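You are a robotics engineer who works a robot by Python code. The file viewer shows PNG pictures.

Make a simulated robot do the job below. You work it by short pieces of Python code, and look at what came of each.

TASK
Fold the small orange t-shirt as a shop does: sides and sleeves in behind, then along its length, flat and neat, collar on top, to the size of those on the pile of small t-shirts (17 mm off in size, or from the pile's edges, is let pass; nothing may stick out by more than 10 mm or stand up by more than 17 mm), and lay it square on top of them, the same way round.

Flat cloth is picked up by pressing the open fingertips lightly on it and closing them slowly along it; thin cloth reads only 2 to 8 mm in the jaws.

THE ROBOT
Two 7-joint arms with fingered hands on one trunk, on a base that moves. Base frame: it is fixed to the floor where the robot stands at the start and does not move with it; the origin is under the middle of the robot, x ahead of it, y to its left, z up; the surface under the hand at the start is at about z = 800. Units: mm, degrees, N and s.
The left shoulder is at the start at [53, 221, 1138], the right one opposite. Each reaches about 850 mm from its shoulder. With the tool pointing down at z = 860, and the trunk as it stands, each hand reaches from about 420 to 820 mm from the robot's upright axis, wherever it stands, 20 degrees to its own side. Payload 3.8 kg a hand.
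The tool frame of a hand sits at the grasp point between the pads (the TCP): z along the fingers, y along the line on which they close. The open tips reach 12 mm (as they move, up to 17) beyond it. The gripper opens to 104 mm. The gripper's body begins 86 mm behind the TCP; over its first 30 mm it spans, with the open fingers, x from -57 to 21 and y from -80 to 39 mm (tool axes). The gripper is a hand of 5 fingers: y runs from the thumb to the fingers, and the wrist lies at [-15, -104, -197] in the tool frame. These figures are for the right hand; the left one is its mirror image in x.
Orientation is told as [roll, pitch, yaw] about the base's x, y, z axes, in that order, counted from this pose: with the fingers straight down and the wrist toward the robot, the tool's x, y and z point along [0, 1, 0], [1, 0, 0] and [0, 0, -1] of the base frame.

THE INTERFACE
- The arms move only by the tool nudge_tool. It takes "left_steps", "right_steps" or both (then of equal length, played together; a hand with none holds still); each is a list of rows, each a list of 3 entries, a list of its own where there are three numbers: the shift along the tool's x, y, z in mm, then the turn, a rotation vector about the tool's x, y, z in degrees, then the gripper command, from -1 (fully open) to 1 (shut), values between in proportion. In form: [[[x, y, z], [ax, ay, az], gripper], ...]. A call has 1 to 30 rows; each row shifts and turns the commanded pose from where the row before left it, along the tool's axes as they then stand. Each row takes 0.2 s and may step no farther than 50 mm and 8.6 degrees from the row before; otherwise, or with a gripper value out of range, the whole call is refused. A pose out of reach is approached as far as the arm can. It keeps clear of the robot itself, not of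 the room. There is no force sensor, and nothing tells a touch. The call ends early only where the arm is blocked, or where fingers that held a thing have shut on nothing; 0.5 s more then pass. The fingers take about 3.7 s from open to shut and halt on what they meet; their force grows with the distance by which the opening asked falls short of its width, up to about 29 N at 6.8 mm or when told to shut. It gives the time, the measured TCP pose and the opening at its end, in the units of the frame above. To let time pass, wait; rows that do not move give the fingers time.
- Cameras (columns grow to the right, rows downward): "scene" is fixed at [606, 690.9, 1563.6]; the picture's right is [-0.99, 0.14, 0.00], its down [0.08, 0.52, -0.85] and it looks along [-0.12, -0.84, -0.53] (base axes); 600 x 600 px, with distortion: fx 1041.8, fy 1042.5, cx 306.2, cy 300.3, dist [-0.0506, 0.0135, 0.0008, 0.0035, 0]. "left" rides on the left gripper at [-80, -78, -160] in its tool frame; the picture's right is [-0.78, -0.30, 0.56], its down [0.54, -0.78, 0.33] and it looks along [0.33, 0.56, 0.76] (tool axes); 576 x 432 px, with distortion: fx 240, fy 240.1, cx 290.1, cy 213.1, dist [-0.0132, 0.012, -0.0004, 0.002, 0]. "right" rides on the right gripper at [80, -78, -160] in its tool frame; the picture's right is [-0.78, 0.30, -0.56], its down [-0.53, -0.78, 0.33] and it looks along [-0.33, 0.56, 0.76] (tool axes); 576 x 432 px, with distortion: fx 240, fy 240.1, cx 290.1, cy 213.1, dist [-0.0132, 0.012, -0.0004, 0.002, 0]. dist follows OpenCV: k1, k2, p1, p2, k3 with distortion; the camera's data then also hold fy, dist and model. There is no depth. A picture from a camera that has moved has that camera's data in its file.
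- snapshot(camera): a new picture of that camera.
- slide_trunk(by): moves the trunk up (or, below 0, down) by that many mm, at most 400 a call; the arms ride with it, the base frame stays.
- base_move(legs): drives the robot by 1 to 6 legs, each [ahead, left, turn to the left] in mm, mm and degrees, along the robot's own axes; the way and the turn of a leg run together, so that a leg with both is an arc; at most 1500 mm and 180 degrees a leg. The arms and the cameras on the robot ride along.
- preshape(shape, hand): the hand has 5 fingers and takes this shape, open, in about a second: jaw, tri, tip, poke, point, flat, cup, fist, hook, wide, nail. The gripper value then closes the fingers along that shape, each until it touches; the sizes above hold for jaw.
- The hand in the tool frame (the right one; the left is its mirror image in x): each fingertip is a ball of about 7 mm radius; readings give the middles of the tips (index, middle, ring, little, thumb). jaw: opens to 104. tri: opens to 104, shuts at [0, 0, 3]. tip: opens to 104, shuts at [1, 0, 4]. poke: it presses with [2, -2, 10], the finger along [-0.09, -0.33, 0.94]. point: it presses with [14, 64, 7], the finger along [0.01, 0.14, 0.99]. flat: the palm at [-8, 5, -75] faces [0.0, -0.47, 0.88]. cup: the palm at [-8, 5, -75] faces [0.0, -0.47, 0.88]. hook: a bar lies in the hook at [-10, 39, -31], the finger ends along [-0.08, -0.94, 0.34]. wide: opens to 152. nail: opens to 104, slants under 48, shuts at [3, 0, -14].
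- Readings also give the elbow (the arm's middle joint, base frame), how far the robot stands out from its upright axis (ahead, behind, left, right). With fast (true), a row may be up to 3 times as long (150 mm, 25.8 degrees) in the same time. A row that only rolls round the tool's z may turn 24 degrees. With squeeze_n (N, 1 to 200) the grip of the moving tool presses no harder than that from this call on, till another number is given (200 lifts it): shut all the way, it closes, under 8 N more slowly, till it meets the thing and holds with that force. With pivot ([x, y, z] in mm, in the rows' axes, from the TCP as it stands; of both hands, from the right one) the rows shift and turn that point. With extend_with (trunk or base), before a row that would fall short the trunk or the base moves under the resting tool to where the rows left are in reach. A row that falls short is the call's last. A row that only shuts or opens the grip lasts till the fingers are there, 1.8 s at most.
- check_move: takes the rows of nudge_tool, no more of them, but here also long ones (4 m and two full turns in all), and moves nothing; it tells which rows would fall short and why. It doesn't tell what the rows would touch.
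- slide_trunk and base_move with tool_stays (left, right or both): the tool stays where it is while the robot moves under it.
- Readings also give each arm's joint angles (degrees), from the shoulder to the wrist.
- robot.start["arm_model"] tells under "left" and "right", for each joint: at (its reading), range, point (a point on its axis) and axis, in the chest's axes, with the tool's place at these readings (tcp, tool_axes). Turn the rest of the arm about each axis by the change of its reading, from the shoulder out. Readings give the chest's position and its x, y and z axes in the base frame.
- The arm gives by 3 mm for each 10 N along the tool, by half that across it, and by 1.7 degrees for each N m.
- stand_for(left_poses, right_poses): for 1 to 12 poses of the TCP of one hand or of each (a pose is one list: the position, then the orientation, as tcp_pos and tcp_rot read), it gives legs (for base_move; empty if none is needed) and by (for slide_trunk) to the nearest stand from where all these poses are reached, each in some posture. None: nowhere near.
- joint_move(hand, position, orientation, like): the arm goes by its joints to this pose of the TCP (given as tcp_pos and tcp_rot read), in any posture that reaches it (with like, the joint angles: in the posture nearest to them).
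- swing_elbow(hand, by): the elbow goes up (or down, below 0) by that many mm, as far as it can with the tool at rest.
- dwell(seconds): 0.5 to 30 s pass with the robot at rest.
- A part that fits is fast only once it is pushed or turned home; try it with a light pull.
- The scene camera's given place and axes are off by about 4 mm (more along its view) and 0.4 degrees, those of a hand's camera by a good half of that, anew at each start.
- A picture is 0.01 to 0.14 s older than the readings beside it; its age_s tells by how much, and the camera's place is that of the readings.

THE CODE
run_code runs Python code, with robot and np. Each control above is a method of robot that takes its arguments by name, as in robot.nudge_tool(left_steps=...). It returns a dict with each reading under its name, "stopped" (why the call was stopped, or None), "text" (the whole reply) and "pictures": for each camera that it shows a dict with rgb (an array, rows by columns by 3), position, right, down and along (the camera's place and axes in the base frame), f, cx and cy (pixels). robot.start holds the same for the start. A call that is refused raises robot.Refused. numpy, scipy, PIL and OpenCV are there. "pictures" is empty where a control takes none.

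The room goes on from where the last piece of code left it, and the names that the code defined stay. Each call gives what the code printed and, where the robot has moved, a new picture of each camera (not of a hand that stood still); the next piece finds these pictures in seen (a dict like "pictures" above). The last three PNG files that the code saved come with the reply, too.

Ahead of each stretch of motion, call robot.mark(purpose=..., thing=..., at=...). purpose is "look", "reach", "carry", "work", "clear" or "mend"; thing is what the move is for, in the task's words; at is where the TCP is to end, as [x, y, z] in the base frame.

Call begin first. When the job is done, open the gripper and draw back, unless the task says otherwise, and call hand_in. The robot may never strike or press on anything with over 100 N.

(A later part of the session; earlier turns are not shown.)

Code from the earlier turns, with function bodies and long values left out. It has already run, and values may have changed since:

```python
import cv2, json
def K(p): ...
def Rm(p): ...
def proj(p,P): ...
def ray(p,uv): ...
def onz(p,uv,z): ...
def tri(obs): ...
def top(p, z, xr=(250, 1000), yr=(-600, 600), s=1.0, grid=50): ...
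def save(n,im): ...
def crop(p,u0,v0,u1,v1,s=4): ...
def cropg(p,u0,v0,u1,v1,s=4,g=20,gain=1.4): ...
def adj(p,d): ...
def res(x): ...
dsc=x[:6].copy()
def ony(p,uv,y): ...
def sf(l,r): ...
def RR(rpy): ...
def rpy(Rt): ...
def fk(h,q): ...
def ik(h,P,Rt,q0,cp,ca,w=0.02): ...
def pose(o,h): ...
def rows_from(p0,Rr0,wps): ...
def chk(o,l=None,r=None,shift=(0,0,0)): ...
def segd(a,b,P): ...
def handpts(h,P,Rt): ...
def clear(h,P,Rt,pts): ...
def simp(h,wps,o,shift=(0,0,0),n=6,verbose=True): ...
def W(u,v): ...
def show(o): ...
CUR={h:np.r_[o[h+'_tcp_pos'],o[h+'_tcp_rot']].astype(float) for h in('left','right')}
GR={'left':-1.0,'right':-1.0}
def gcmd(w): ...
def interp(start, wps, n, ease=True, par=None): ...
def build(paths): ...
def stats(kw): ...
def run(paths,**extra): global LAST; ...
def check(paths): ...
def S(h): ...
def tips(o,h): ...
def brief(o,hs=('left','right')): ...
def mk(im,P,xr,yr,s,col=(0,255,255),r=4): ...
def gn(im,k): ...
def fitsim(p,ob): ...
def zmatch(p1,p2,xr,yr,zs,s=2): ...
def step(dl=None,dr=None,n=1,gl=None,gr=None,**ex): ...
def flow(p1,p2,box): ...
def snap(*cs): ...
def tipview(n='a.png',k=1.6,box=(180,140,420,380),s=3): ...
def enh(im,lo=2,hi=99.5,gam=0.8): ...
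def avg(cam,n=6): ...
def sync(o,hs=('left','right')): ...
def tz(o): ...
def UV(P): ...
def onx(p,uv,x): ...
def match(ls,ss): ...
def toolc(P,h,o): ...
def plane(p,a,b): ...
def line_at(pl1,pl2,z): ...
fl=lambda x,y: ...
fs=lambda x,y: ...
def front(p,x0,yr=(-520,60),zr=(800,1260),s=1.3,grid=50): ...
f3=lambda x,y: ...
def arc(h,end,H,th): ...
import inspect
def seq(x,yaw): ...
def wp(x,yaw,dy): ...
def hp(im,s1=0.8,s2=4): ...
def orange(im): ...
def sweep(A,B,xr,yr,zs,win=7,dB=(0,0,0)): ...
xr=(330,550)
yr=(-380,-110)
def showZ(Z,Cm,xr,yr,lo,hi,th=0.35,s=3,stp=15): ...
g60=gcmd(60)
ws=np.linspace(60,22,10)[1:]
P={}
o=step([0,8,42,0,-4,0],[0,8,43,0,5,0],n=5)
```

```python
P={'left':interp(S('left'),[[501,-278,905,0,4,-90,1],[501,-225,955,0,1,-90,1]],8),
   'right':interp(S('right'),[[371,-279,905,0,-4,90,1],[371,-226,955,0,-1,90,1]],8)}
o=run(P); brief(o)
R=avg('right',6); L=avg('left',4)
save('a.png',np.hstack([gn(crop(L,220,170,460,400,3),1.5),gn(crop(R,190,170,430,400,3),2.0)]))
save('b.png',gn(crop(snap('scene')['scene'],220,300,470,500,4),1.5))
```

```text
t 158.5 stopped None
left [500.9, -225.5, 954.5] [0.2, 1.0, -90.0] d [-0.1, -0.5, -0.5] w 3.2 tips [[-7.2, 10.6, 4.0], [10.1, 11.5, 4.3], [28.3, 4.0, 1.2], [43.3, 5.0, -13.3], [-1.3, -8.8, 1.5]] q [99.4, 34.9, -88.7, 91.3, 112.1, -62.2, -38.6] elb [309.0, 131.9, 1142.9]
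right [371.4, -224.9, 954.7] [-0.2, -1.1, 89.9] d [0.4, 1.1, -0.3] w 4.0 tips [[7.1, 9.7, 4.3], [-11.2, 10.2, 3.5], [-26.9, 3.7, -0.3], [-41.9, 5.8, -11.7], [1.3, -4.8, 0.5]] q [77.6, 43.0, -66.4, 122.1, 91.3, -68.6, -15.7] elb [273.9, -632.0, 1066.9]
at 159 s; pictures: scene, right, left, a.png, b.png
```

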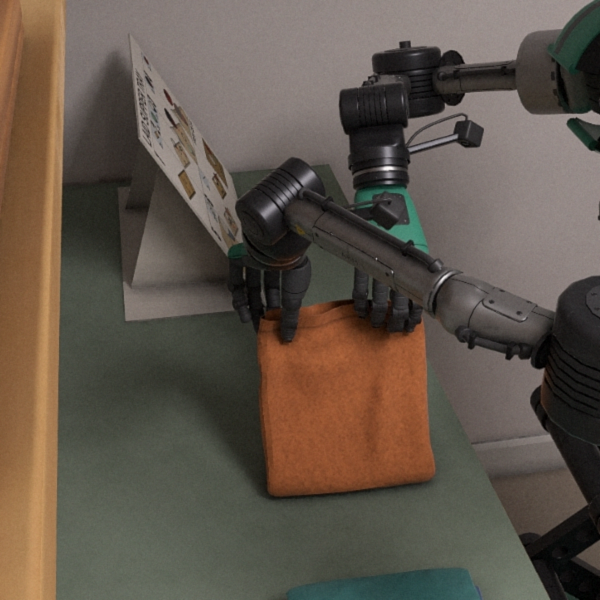

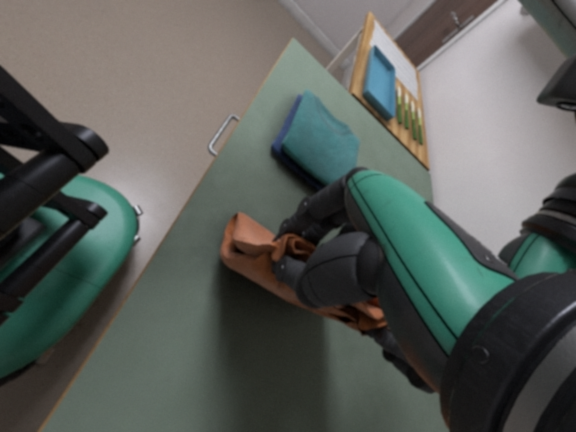

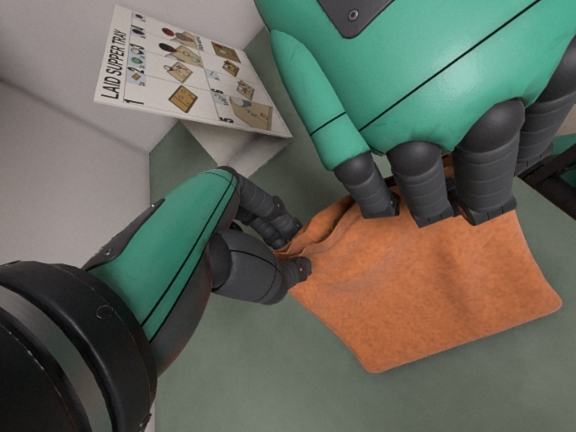

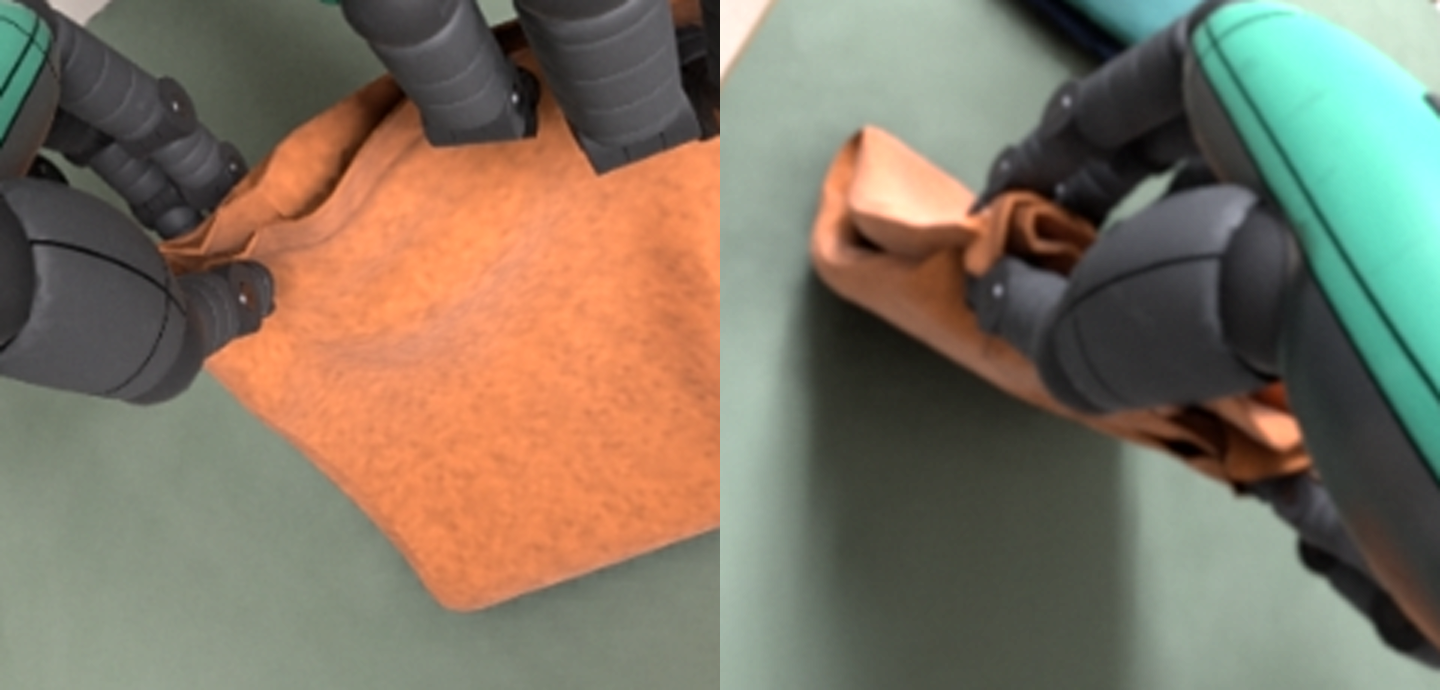

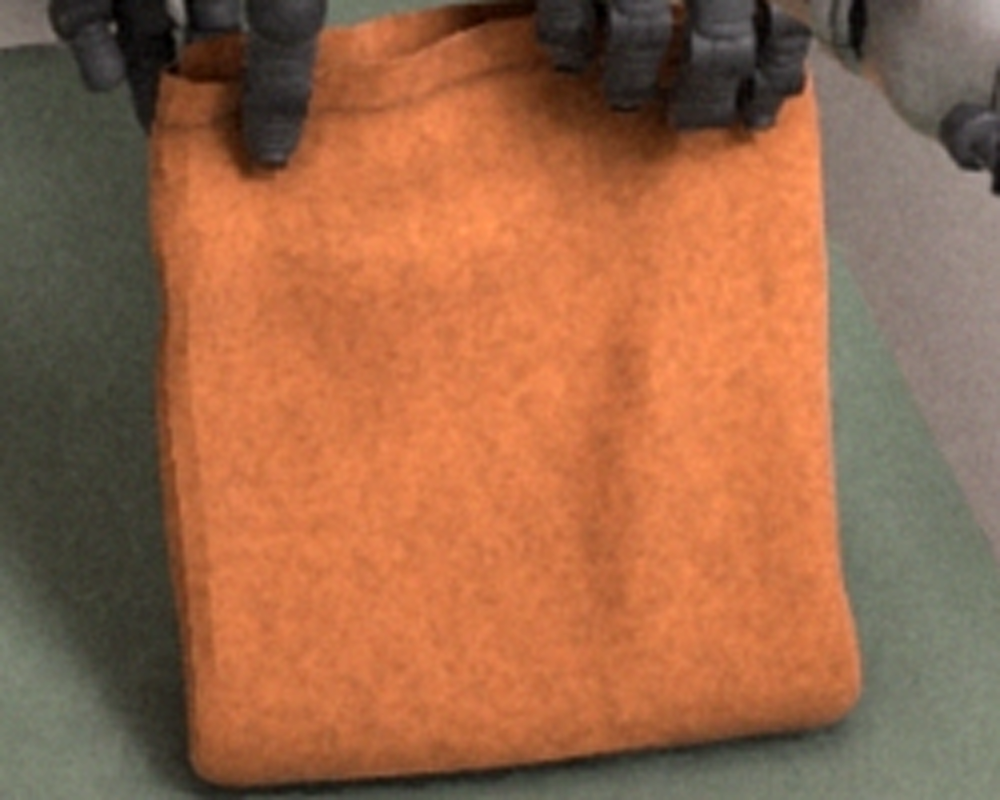

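```python
P={'left':interp(S('left'),[[502,-195,995,0,0,-90,1],[504,-188,1045,0,0,-90,1]],7),
   'right':interp(S('right'),[[372,-196,995,0,0,90,1],[374,-189,1045,0,0,90,1]],7)}
o=run(P); brief(o)
sc=avg('scene',3); sc2=adj(sc,dsc); L=avg('left',3); R=avg('right',3)
save('a.png',gn(crop(sc,220,240,490,500,3),1.4))
print(o['robot x, y, heading'])
```

```text
t 160.9 stopped None
left [503.7, -188.6, 1044.6] [0.0, 0.1, -90.0] d [-0.3, -0.6, -0.4] w 3.1 tips [[-7.2, 10.6, 4.0], [10.1, 11.5, 4.3], [28.3, 4.0, 1.2], [43.3, 5.0, -13.3], [-1.3, -8.8, 1.5]] q [106.4, 38.8, -83.5, 89.6, 119.0, -72.3, -39.5] elb [296.7, 150.0, 1173.8]
right [373.8, -187.5, 1044.7] [-0.1, -0.2, 90.0] d [-0.2, 1.5, -0.3] w 4.0 tips [[7.1, 9.7, 4.3], [-11.2, 10.2, 3.5], [-26.9, 3.7, -0.3], [-41.9, 5.8, -11.7], [1.3, -4.8, 0.5]] q [88.6, 31.6, -61.7, 114.7, 96.9, -77.5, -8.1] elb [313.8, -583.0, 1106.0]
[1.4, -232.3, -0.2]
at 161 s; pictures: scene, right, left, a.png
```

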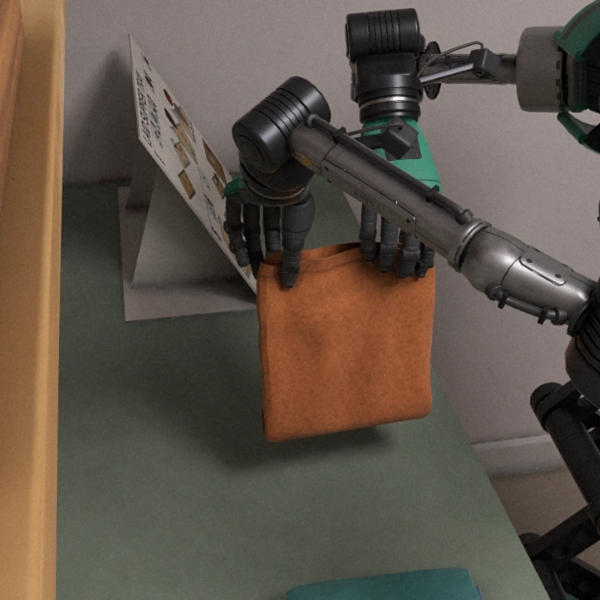

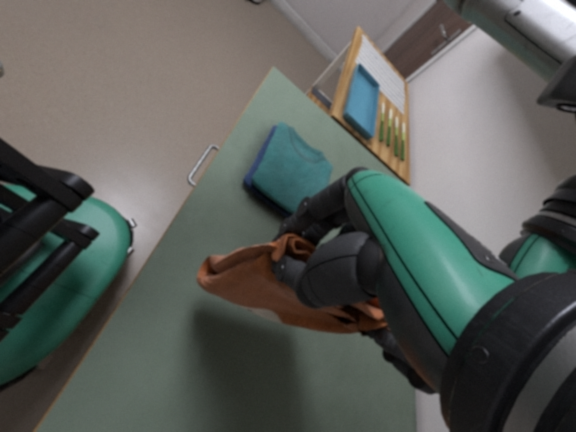

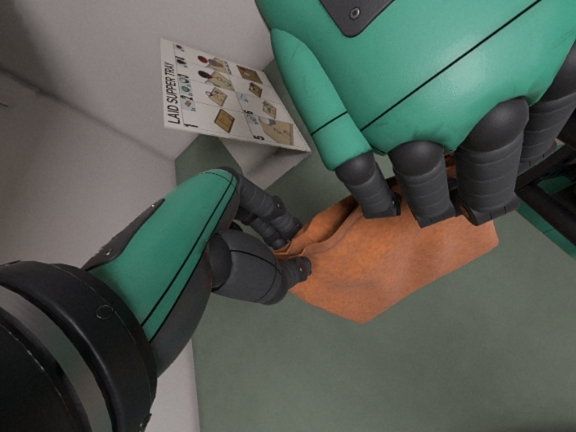

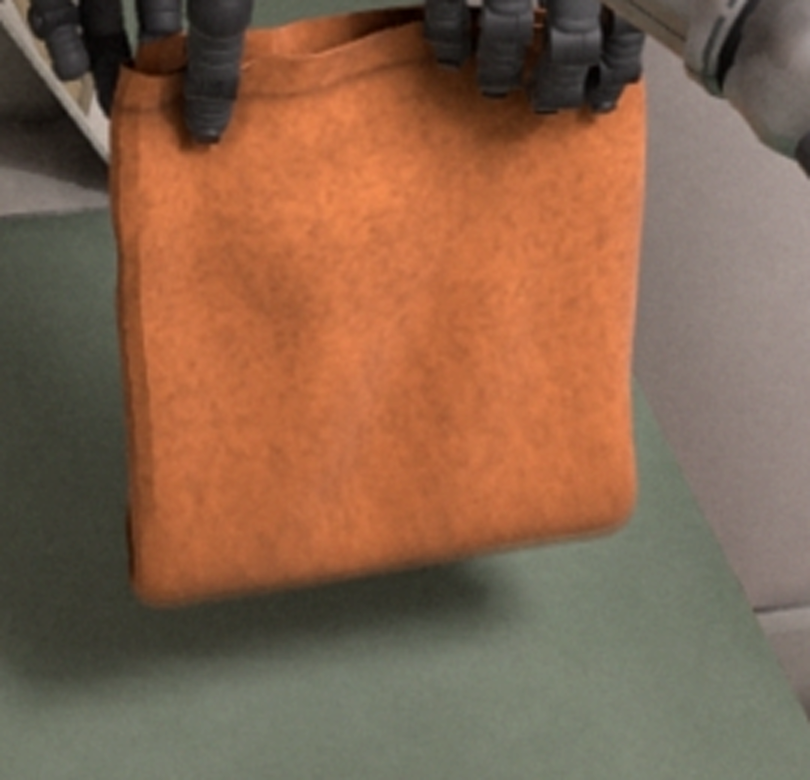

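```python
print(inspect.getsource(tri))
R=avg('right',10)
for a,b in(((269,440),(362,322)),((430,416),(497,246))):
    print(tri([sc2,L],[a,b]))
print(ony(sc2,[[269,441],[430,417],[350,430]],-180))
Rhang=R
xr=(310,580); yr=(-30,290)
save('a.png',gn(top(R,833,xr,yr,3,25),1.7))
```

```text
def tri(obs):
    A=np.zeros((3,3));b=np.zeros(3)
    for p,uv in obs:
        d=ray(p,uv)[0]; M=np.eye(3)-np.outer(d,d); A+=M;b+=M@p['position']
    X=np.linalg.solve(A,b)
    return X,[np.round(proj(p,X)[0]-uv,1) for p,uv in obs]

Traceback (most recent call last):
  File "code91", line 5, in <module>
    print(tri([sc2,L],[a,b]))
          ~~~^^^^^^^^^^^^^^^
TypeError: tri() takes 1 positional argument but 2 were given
at 165 s; pictures: none, as the robot has not moved
```

```python
for a,b in(((269,440),(362,322)),((430,416),(497,246))):
    print(tri([(sc2,a),(L,b)]))
print(ony(sc2,[[269,441],[430,417],[350,430]],-180))
Rhang=R
xr=(310,580); yr=(-30,290)
save('a.png',gn(top(R,833,xr,yr,3,25),1.7))
```

```text
(array([ 526.79532548, -144.74712978,  871.37607738]), [array([-2.6, -1.1]), array([2.4, 0. ])])
(array([ 352.14908011, -161.24376233,  867.491389  ]), [array([-3. ,  0.4]), array([ 3.6, -1.1])])
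[[ 520.65127021 -180.          839.01543834]
 [ 343.08330001 -180.          850.9872198 ]
 [ 431.85303671 -180.          843.55113964]]
at 165 s; pictures: a.png
```

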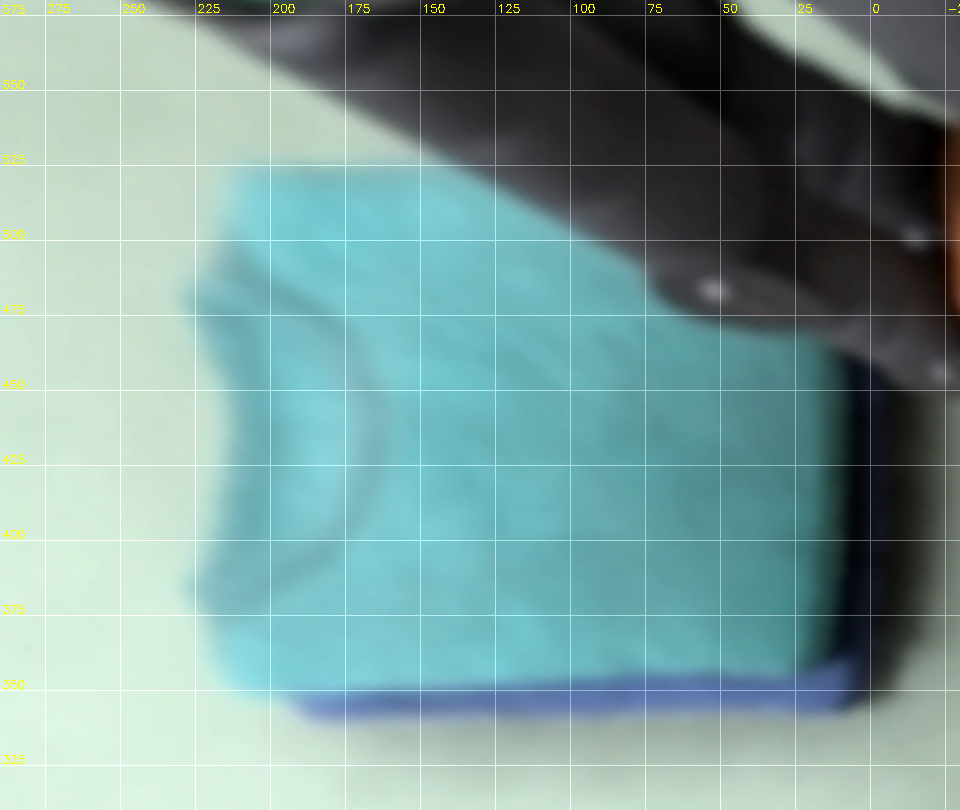

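```python
o=robot.base_move(legs=[[0,205,0]]); print(o['stopped'],o['robot x, y, heading']); sync(o); brief(o)
sc=avg('scene',3); sc2=adj(sc,dsc); L=avg('left',8); R=avg('right',8)
xr=(310,580); yr=(-30,290)
save('a.png',np.hstack([gn(top(R,833,xr,yr,2.5,25),1.6),gn(top(L,833,xr,yr,2.5,25),1.5)]))
```

```text
None [0.0, -27.3, -0.1]
t 171.7 stopped None
left [503.4, 17.3, 1044.1] [0.0, 0.1, -90.0] d [0.0, 0.0, 0.0] w 3.1 tips [[-7.2, 10.6, 4.0], [10.1, 11.5, 4.3], [28.3, 4.0, 1.2], [43.3, 5.0, -13.3], [-1.3, -8.8, 1.5]] q [106.4, 38.8, -83.5, 89.6, 119.0, -72.2, -39.5] elb [297.0, 356.1, 1174.1]
right [374.0, 17.6, 1044.3] [0.0, -0.1, 89.9] d [0.0, 0.0, 0.0] w 3.9 tips [[7.1, 9.7, 4.3], [-11.2, 10.2, 3.5], [-26.9, 3.7, -0.3], [-41.9, 5.8, -11.7], [1.3, -4.8, 0.5]] q [88.6, 31.6, -61.8, 114.7, 96.9, -77.6, -8.0] elb [314.1, -377.2, 1105.8]
at 172 s; pictures: scene, right, left, a.png
```

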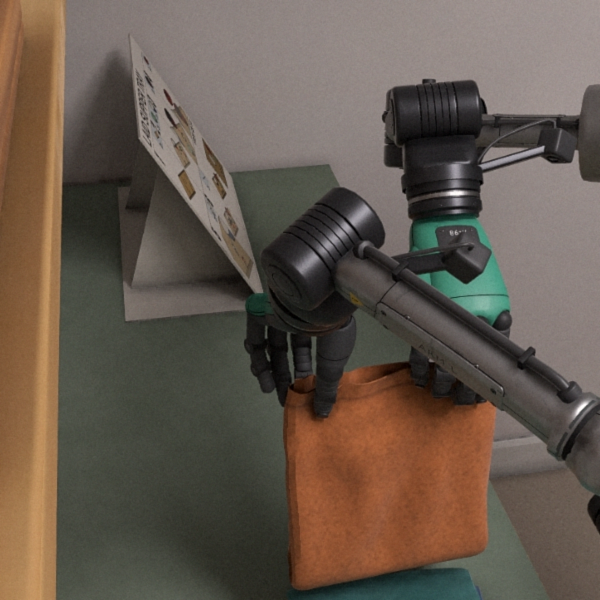

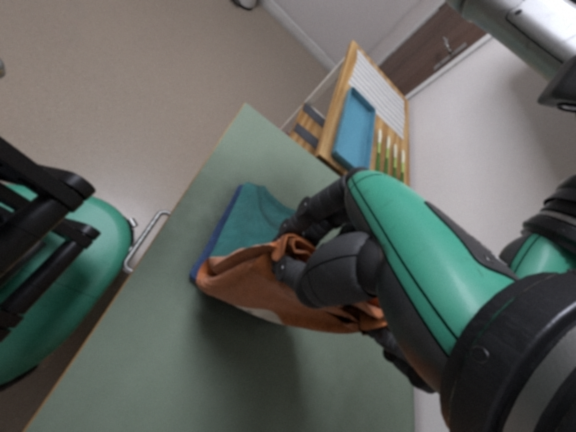

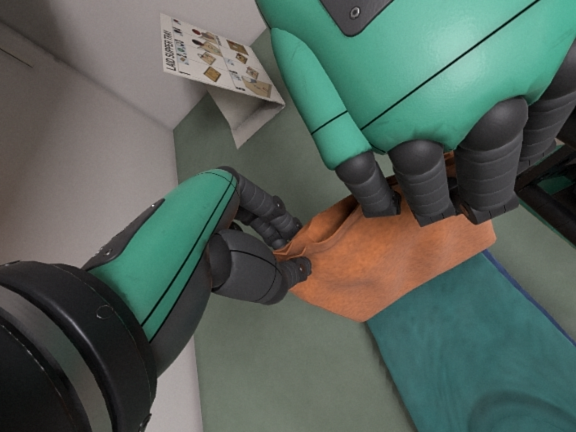

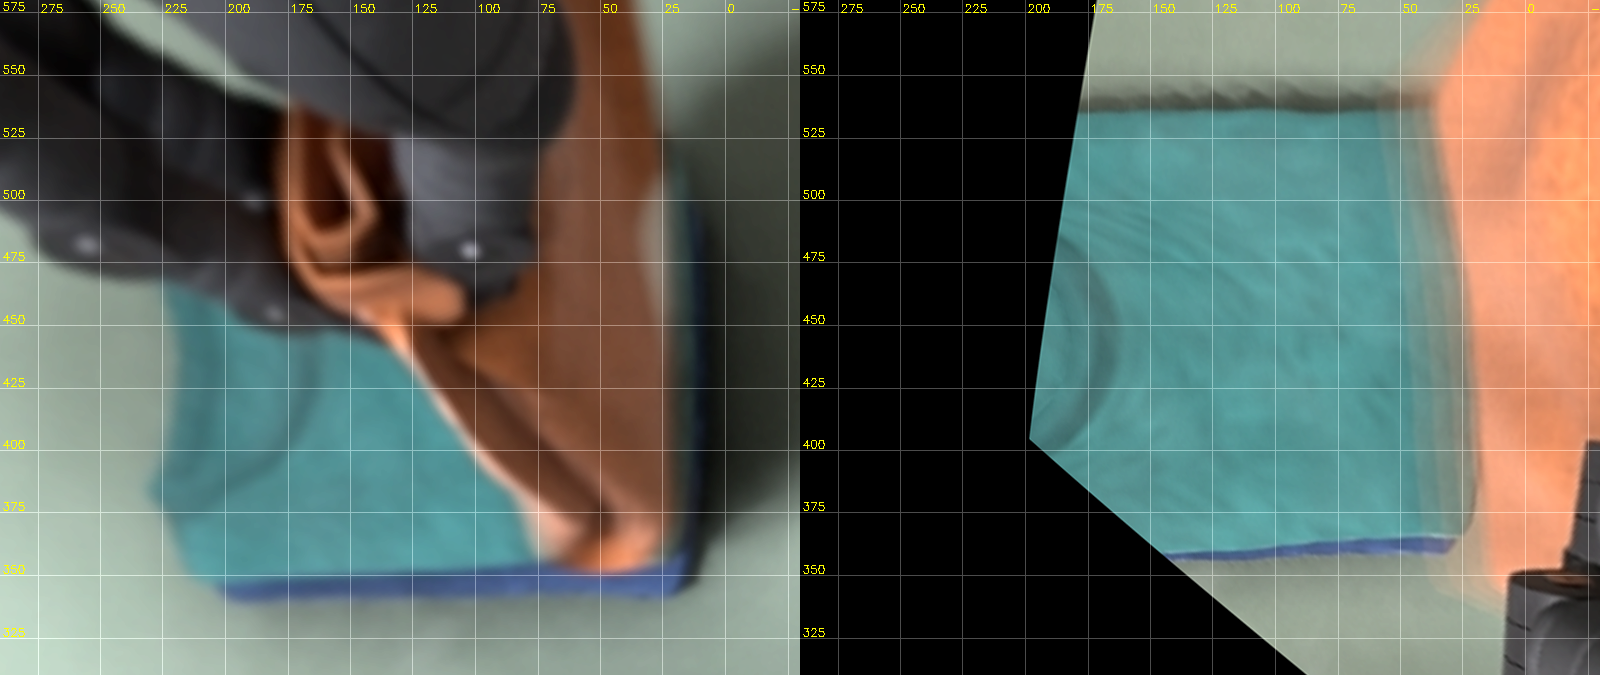

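```python
for i in range(3):
    Q=snap('scene','left','right')
    m=orange(Q['left']['rgb']); print(np.nonzero(m[:,365])[0].max(), end=' ')
sc=avg('scene',3); sc2=adj(sc,dsc); L=avg('left',4); R=avg('right',4)
print(ony(sc2,[[298,590],[385,573],[482,553]],27))
print(onx(R,[[196,280],[200,270],[208,258],[204,291]],346))
save('a.png',np.hstack([gn(crop(R,170,170,400,350,4),1.8),gn(crop(sc,270,420,510,600,4),1.4)]))
```

```text
324 324 324 [[518.4219728   27.         831.55431965]
 [437.2036849   27.         841.03088688]
 [345.81065375  27.         852.79829652]]
[[346.           5.44619685 887.56618605]
 [346.          20.69608829 877.6579184 ]
 [346.          36.32283004 887.49969725]
 [346.         -14.92897813 958.00369014]]
at 174 s; pictures: a.png
```

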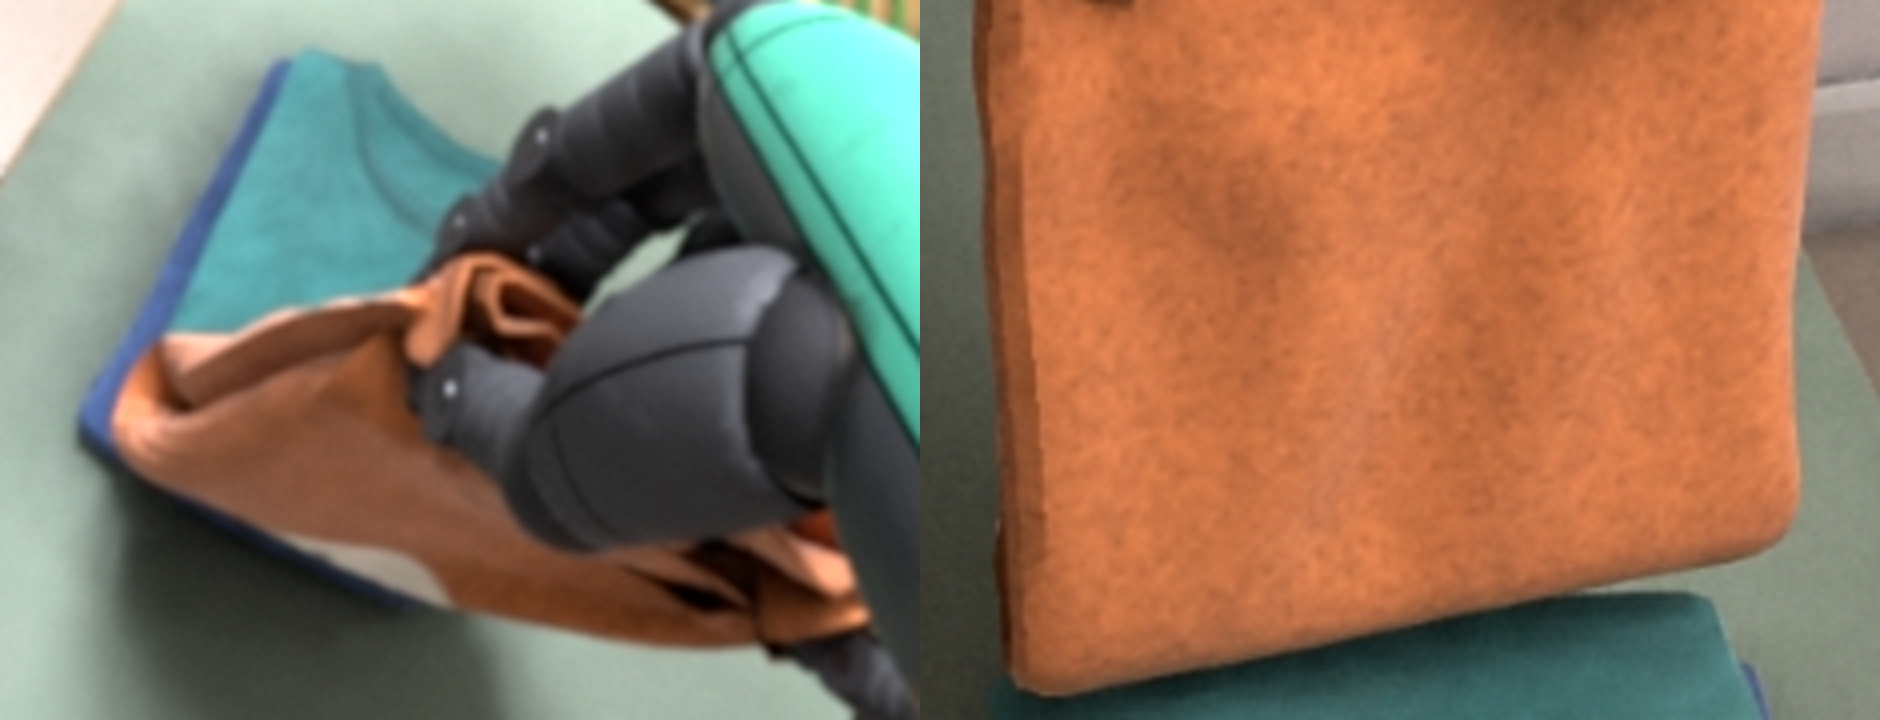

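```python
def wp(x,yaw,dy): return [[x+2,-8+dy,1034,0,0,yaw,1],[x+4,-16+dy,1010,0,0,yaw,1],[x+5,15+dy,1001,0,0,yaw,1],[x+4,76+dy,990,0,0,yaw,1],[x+3,127+dy,961,0,0,yaw,1],[x+2,162+dy,920,0,0,yaw,1]]
par=[0,3,6,9,13,17,21]
P={'left':interp(S('left'),wp(503.5,-90,0),21,ease=False,par=par),'right':interp(S('right'),wp(373.5,90,-1),21,ease=False,par=par)}
check(P)
o=run(P); brief(o)
sc=avg('scene',3); sc2=adj(sc,dsc); L=avg('left',4); R=avg('right',4)
xr=(310,580); yr=(-30,290)
save('a.png',np.hstack([gn(top(R,838,xr,yr,2.5,25),1.6),gn(top(L,838,xr,yr,2.5,25),1.5)]))
save('b.png',gn(crop(sc,270,480,510,600,4),1.4))
```

```text
{'left_steps': (21, np.float64(16.5), np.float64(0.0)), 'right_steps': (21, np.float64(16.5), np.float64(0.1))}
every row is in reach
t 179.1 stopped None
left [505.4, 162.2, 919.6] [0.0, 0.2, -90.0] d [-0.1, 0.2, -0.4] w 3.1 tips [[-7.2, 10.6, 4.0], [10.1, 11.5, 4.3], [28.3, 4.0, 1.2], [43.3, 5.0, -13.3], [-1.3, -8.8, 1.5]] q [92.5, 57.8, -85.1, 92.4, 118.3, -70.0, -61.2] elb [232.8, 427.0, 1121.1]
right [375.1, 161.7, 919.6] [-0.1, 0.0, 90.0] d [-0.4, 0.7, -0.4] w 3.9 tips [[7.1, 9.7, 4.3], [-11.2, 10.2, 3.5], [-26.9, 3.7, -0.3], [-41.9, 5.8, -11.7], [1.3, -4.8, 0.5]] q [81.5, 8.7, -77.2, 97.7, 77.1, -65.0, -5.0] elb [335.0, -262.0, 1057.2]
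at 179 s; pictures: scene, right, left, a.png, b.png
```

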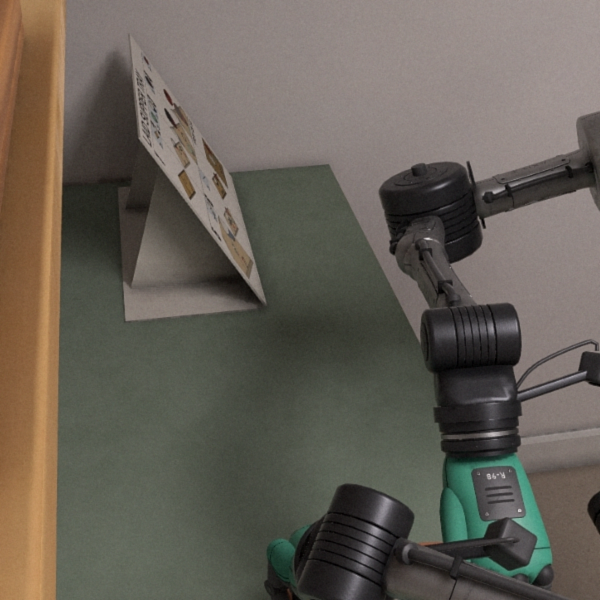

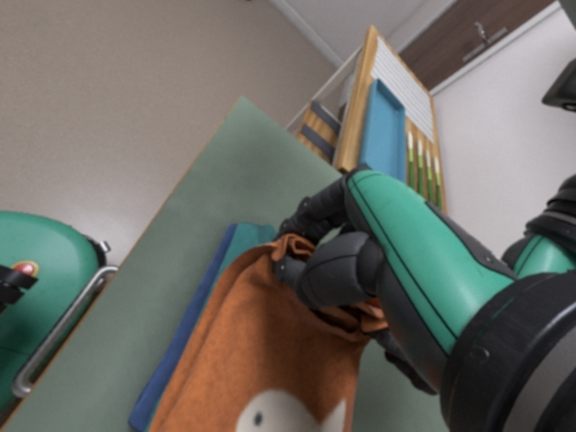

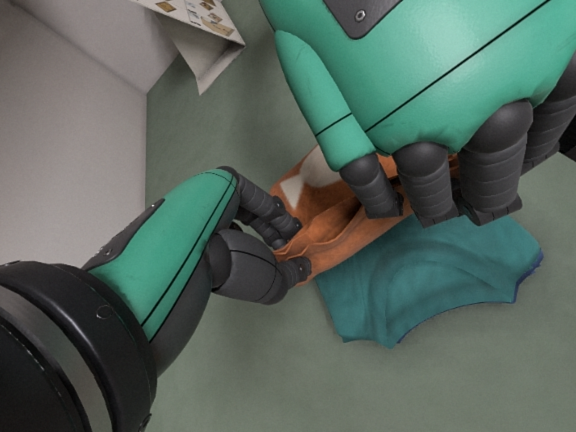

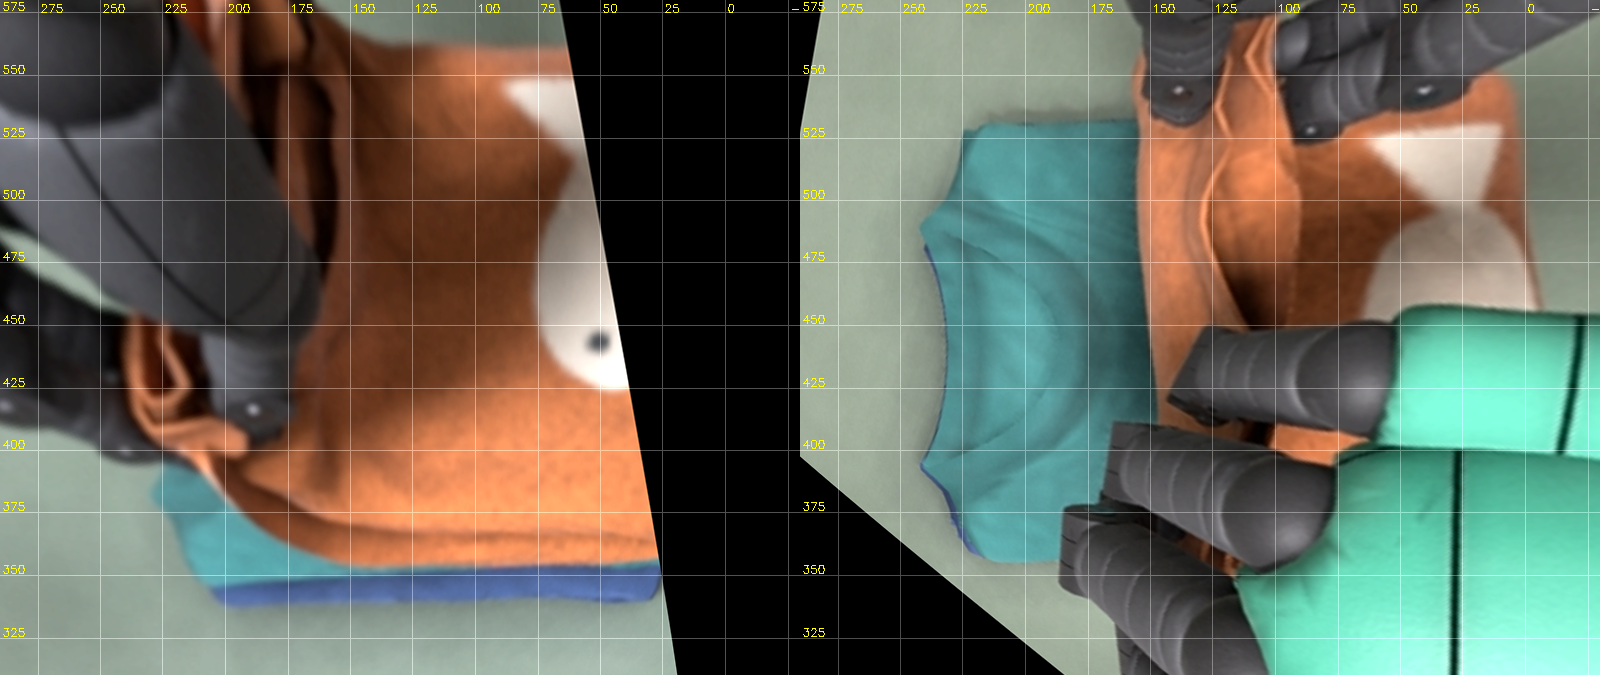

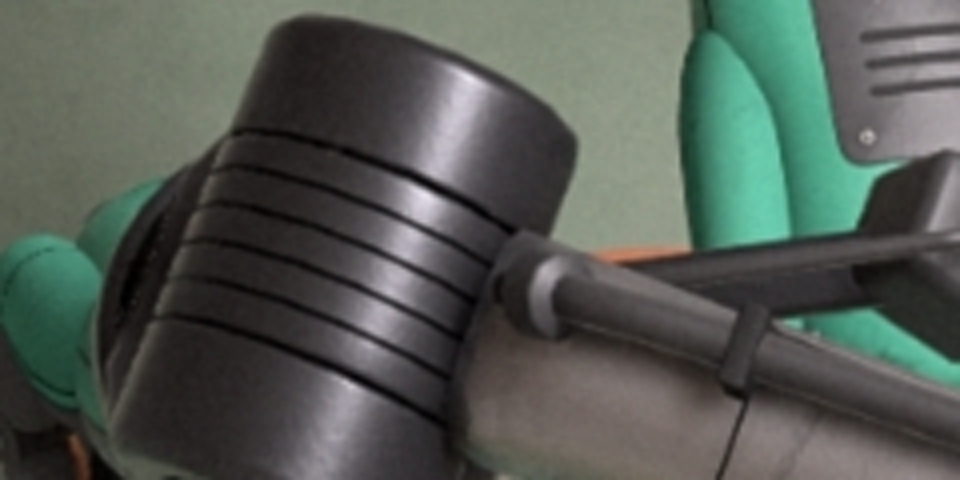

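```python
sc=avg('scene',4); sc2=adj(sc,dsc); L=avg('left',8); R=avg('right',8)
print(CUR,GR)
print('cams',np.round(L['position']),np.round(R['position']))
for z in(847,861): print('scene fold silhouette',z,np.round(onz(sc2,[[422,543],[440,541.5]],z),1).tolist())
xr=(320,570); yr=(-30,270)
save('a.png',np.hstack([gn(top(R,850,xr,yr,2.6,25),1.6),gn(top(L,850,xr,yr,2.6,25),1.5)]))
save('b.png',np.hstack([gn(top(R,828,xr,yr,2.6,25),1.6),gn(top(L,828,xr,yr,2.6,25),1.5)]))
```

```text
{'left': array([505.5, 162. , 920. ,   0. ,   0. , -90. ]), 'right': array([375.5, 161. , 920. ,   0. ,   0. ,  90. ])} {'left': 1.0, 'right': 1.0}
cams [ 426.  240. 1080.] [ 294.   84. 1080.]
scene fold silhouette 847 [[396.1, 0.5, 847.0], [378.7, 1.1, 847.0]]
scene fold silhouette 861 [[400.2, 14.0, 861.0], [383.2, 14.7, 861.0]]
at 179 s; pictures: a.png, b.png
```

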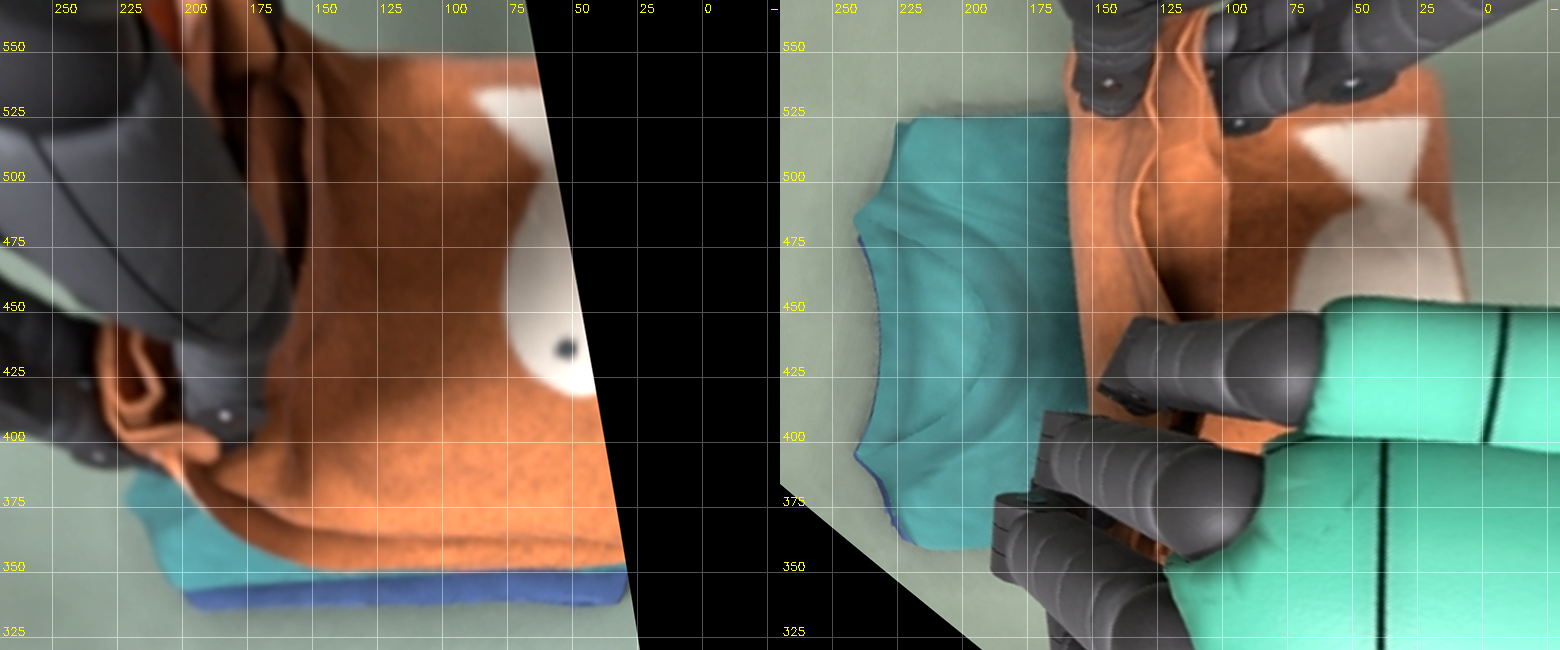

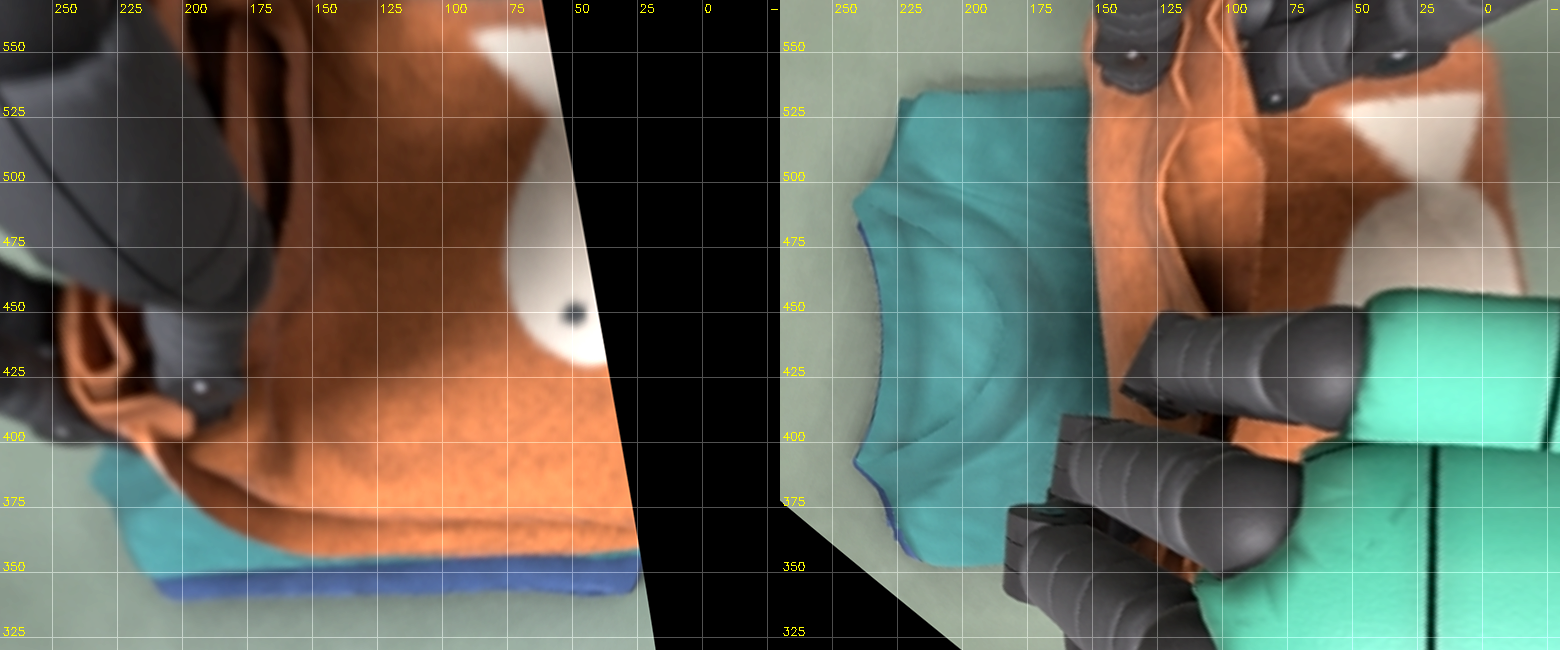

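```python
P={'left':interp(S('left'),[[503,178,890,0,0,-90,1],[501.5,186,862,0,0,-90,1]],8),
   'right':interp(S('right'),[[373,178,890,0,0,90,1],[370.5,186,862,0,0,90,1]],8)}
o=run(P); brief(o)
sc=avg('scene',4); sc2=adj(sc,dsc); L=avg('left',6); R=avg('right',6)
xr=(320,570); yr=(-30,270)
save('a.png',np.hstack([gn(top(R,845,xr,yr,2.6,25),1.6),gn(top(L,845,xr,yr,2.6,25),1.5)]))
save('b.png',gn(crop(sc,270,480,510,600,4),1.4))
```

```text
t 181.5 stopped None
left [501.2, 185.9, 864.4] [0.1, -0.2, -89.9] d [-0.3, -0.1, 2.4] w 3.2 tips [[-8.0, 10.7, 4.4], [9.8, 10.6, 4.2], [28.3, 4.0, 1.2], [43.3, 5.0, -13.3], [-1.7, -8.9, 2.4]] q [87.4, 59.8, -87.6, 90.6, 118.8, -65.7, -68.7] elb [223.2, 433.0, 1106.0]
right [369.1, 187.4, 862.3] [-0.2, 0.0, 90.0] d [-1.4, 1.4, 0.3] w 4.0 tips [[7.1, 9.7, 4.3], [-11.2, 10.2, 3.5], [-26.9, 3.7, -0.3], [-41.9, 5.8, -11.7], [1.3, -4.8, 0.5]] q [76.7, 4.6, -81.9, 92.2, 71.8, -59.7, -6.0] elb [327.2, -241.0, 1033.0]
at 182 s; pictures: scene, right, left, a.png, b.png
```

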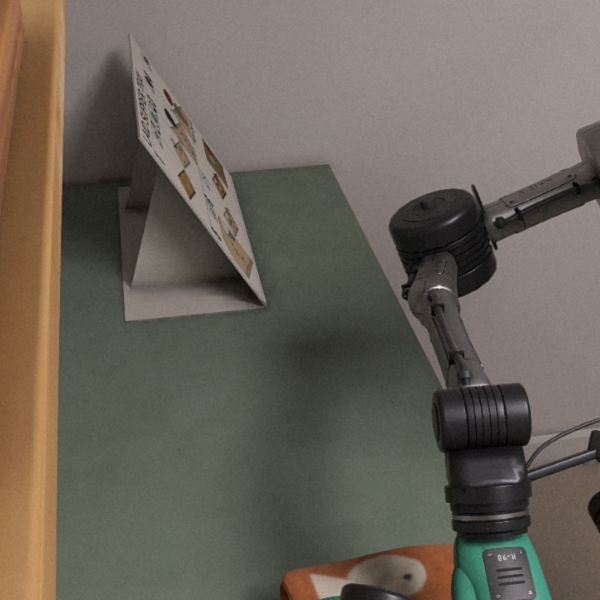

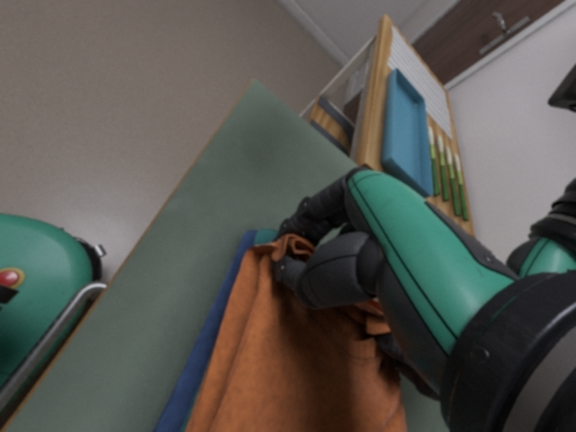

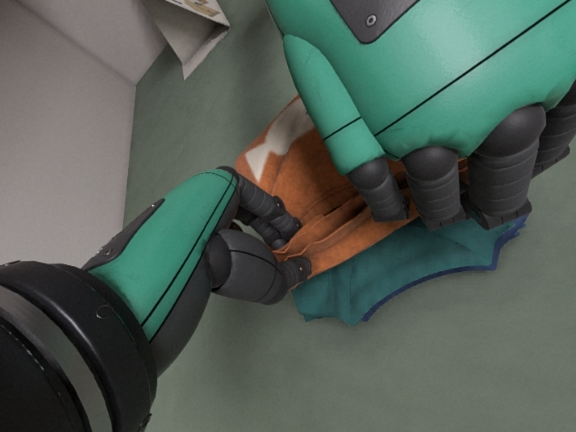

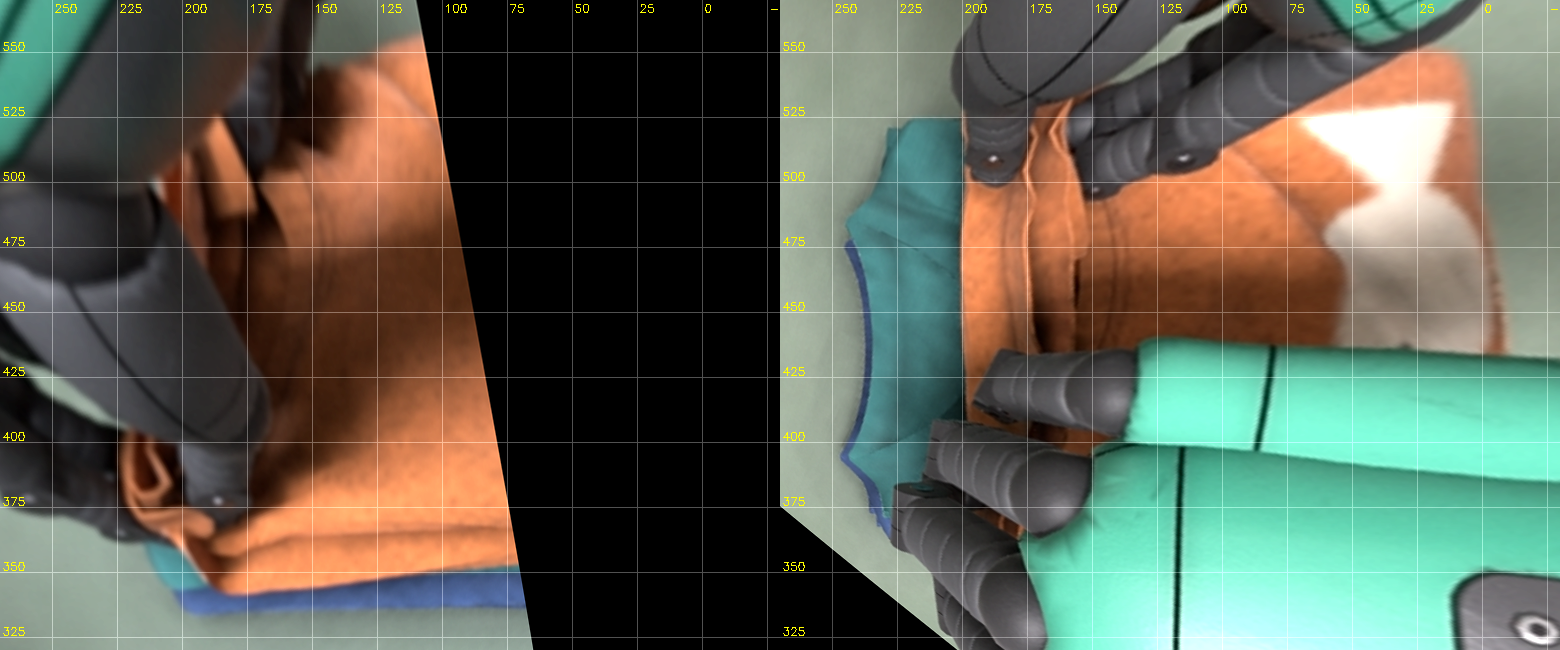

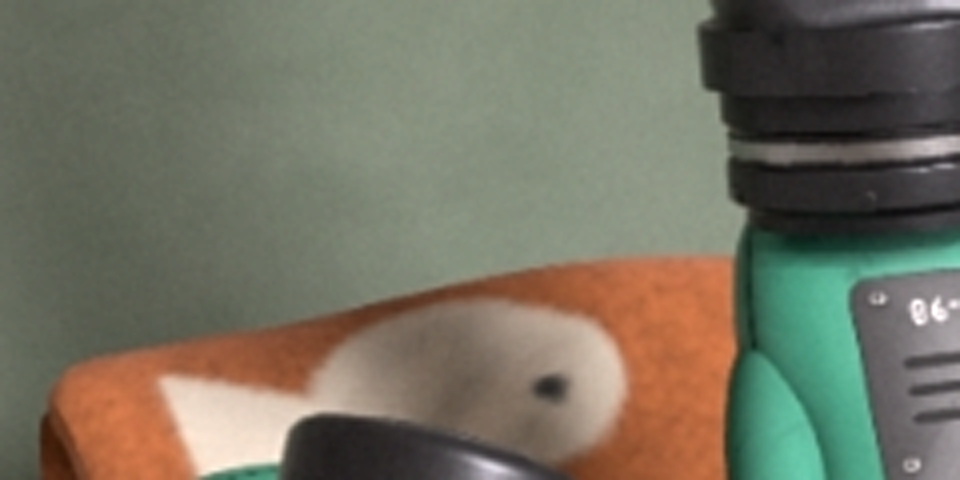

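```python
save('a.png',np.hstack([gn(crop(L,220,80,340,200,7),1.4),gn(crop(sc,270,510,440,600,6),1.4)[:,:,:].repeat(1,0).copy() if False else cv2.copyMakeBorder(gn(crop(sc,270,510,440,600,6),1.4),0,300,0,0,cv2.BORDER_CONSTANT)]))
def sil(p,cols,r0,r1):
    m=orange(p['rgb']); out=[]
    for c in cols:
        k=np.nonzero(m[r0:r1,c])[0]
        if len(k): out.append([c,r0+k[0]-0.5])
    return np.array(out)
s_=sil(sc,range(290,452,20),520,600); print(np.round(onz(sc2,s_,850),1))
xr=(330,560); yr=(-20,90)
save('b.png',np.hstack([gn(top(sc2,860,xr,yr,4,25),1.4),gn(top(L,860,xr,yr,4,25),1.3)]))
```

```text
[[524.6  19.5 850. ]
 [505.7  17.3 850. ]
 [486.7  15.1 850. ]
 [467.8  14.1 850. ]
 [448.3  10.6 850. ]
 [428.5   7.1 850. ]
 [409.2   6.1 850. ]
 [390.    6.4 850. ]
 [371.4   9.3 850. ]]
at 182 s; pictures: a.png, b.png
```

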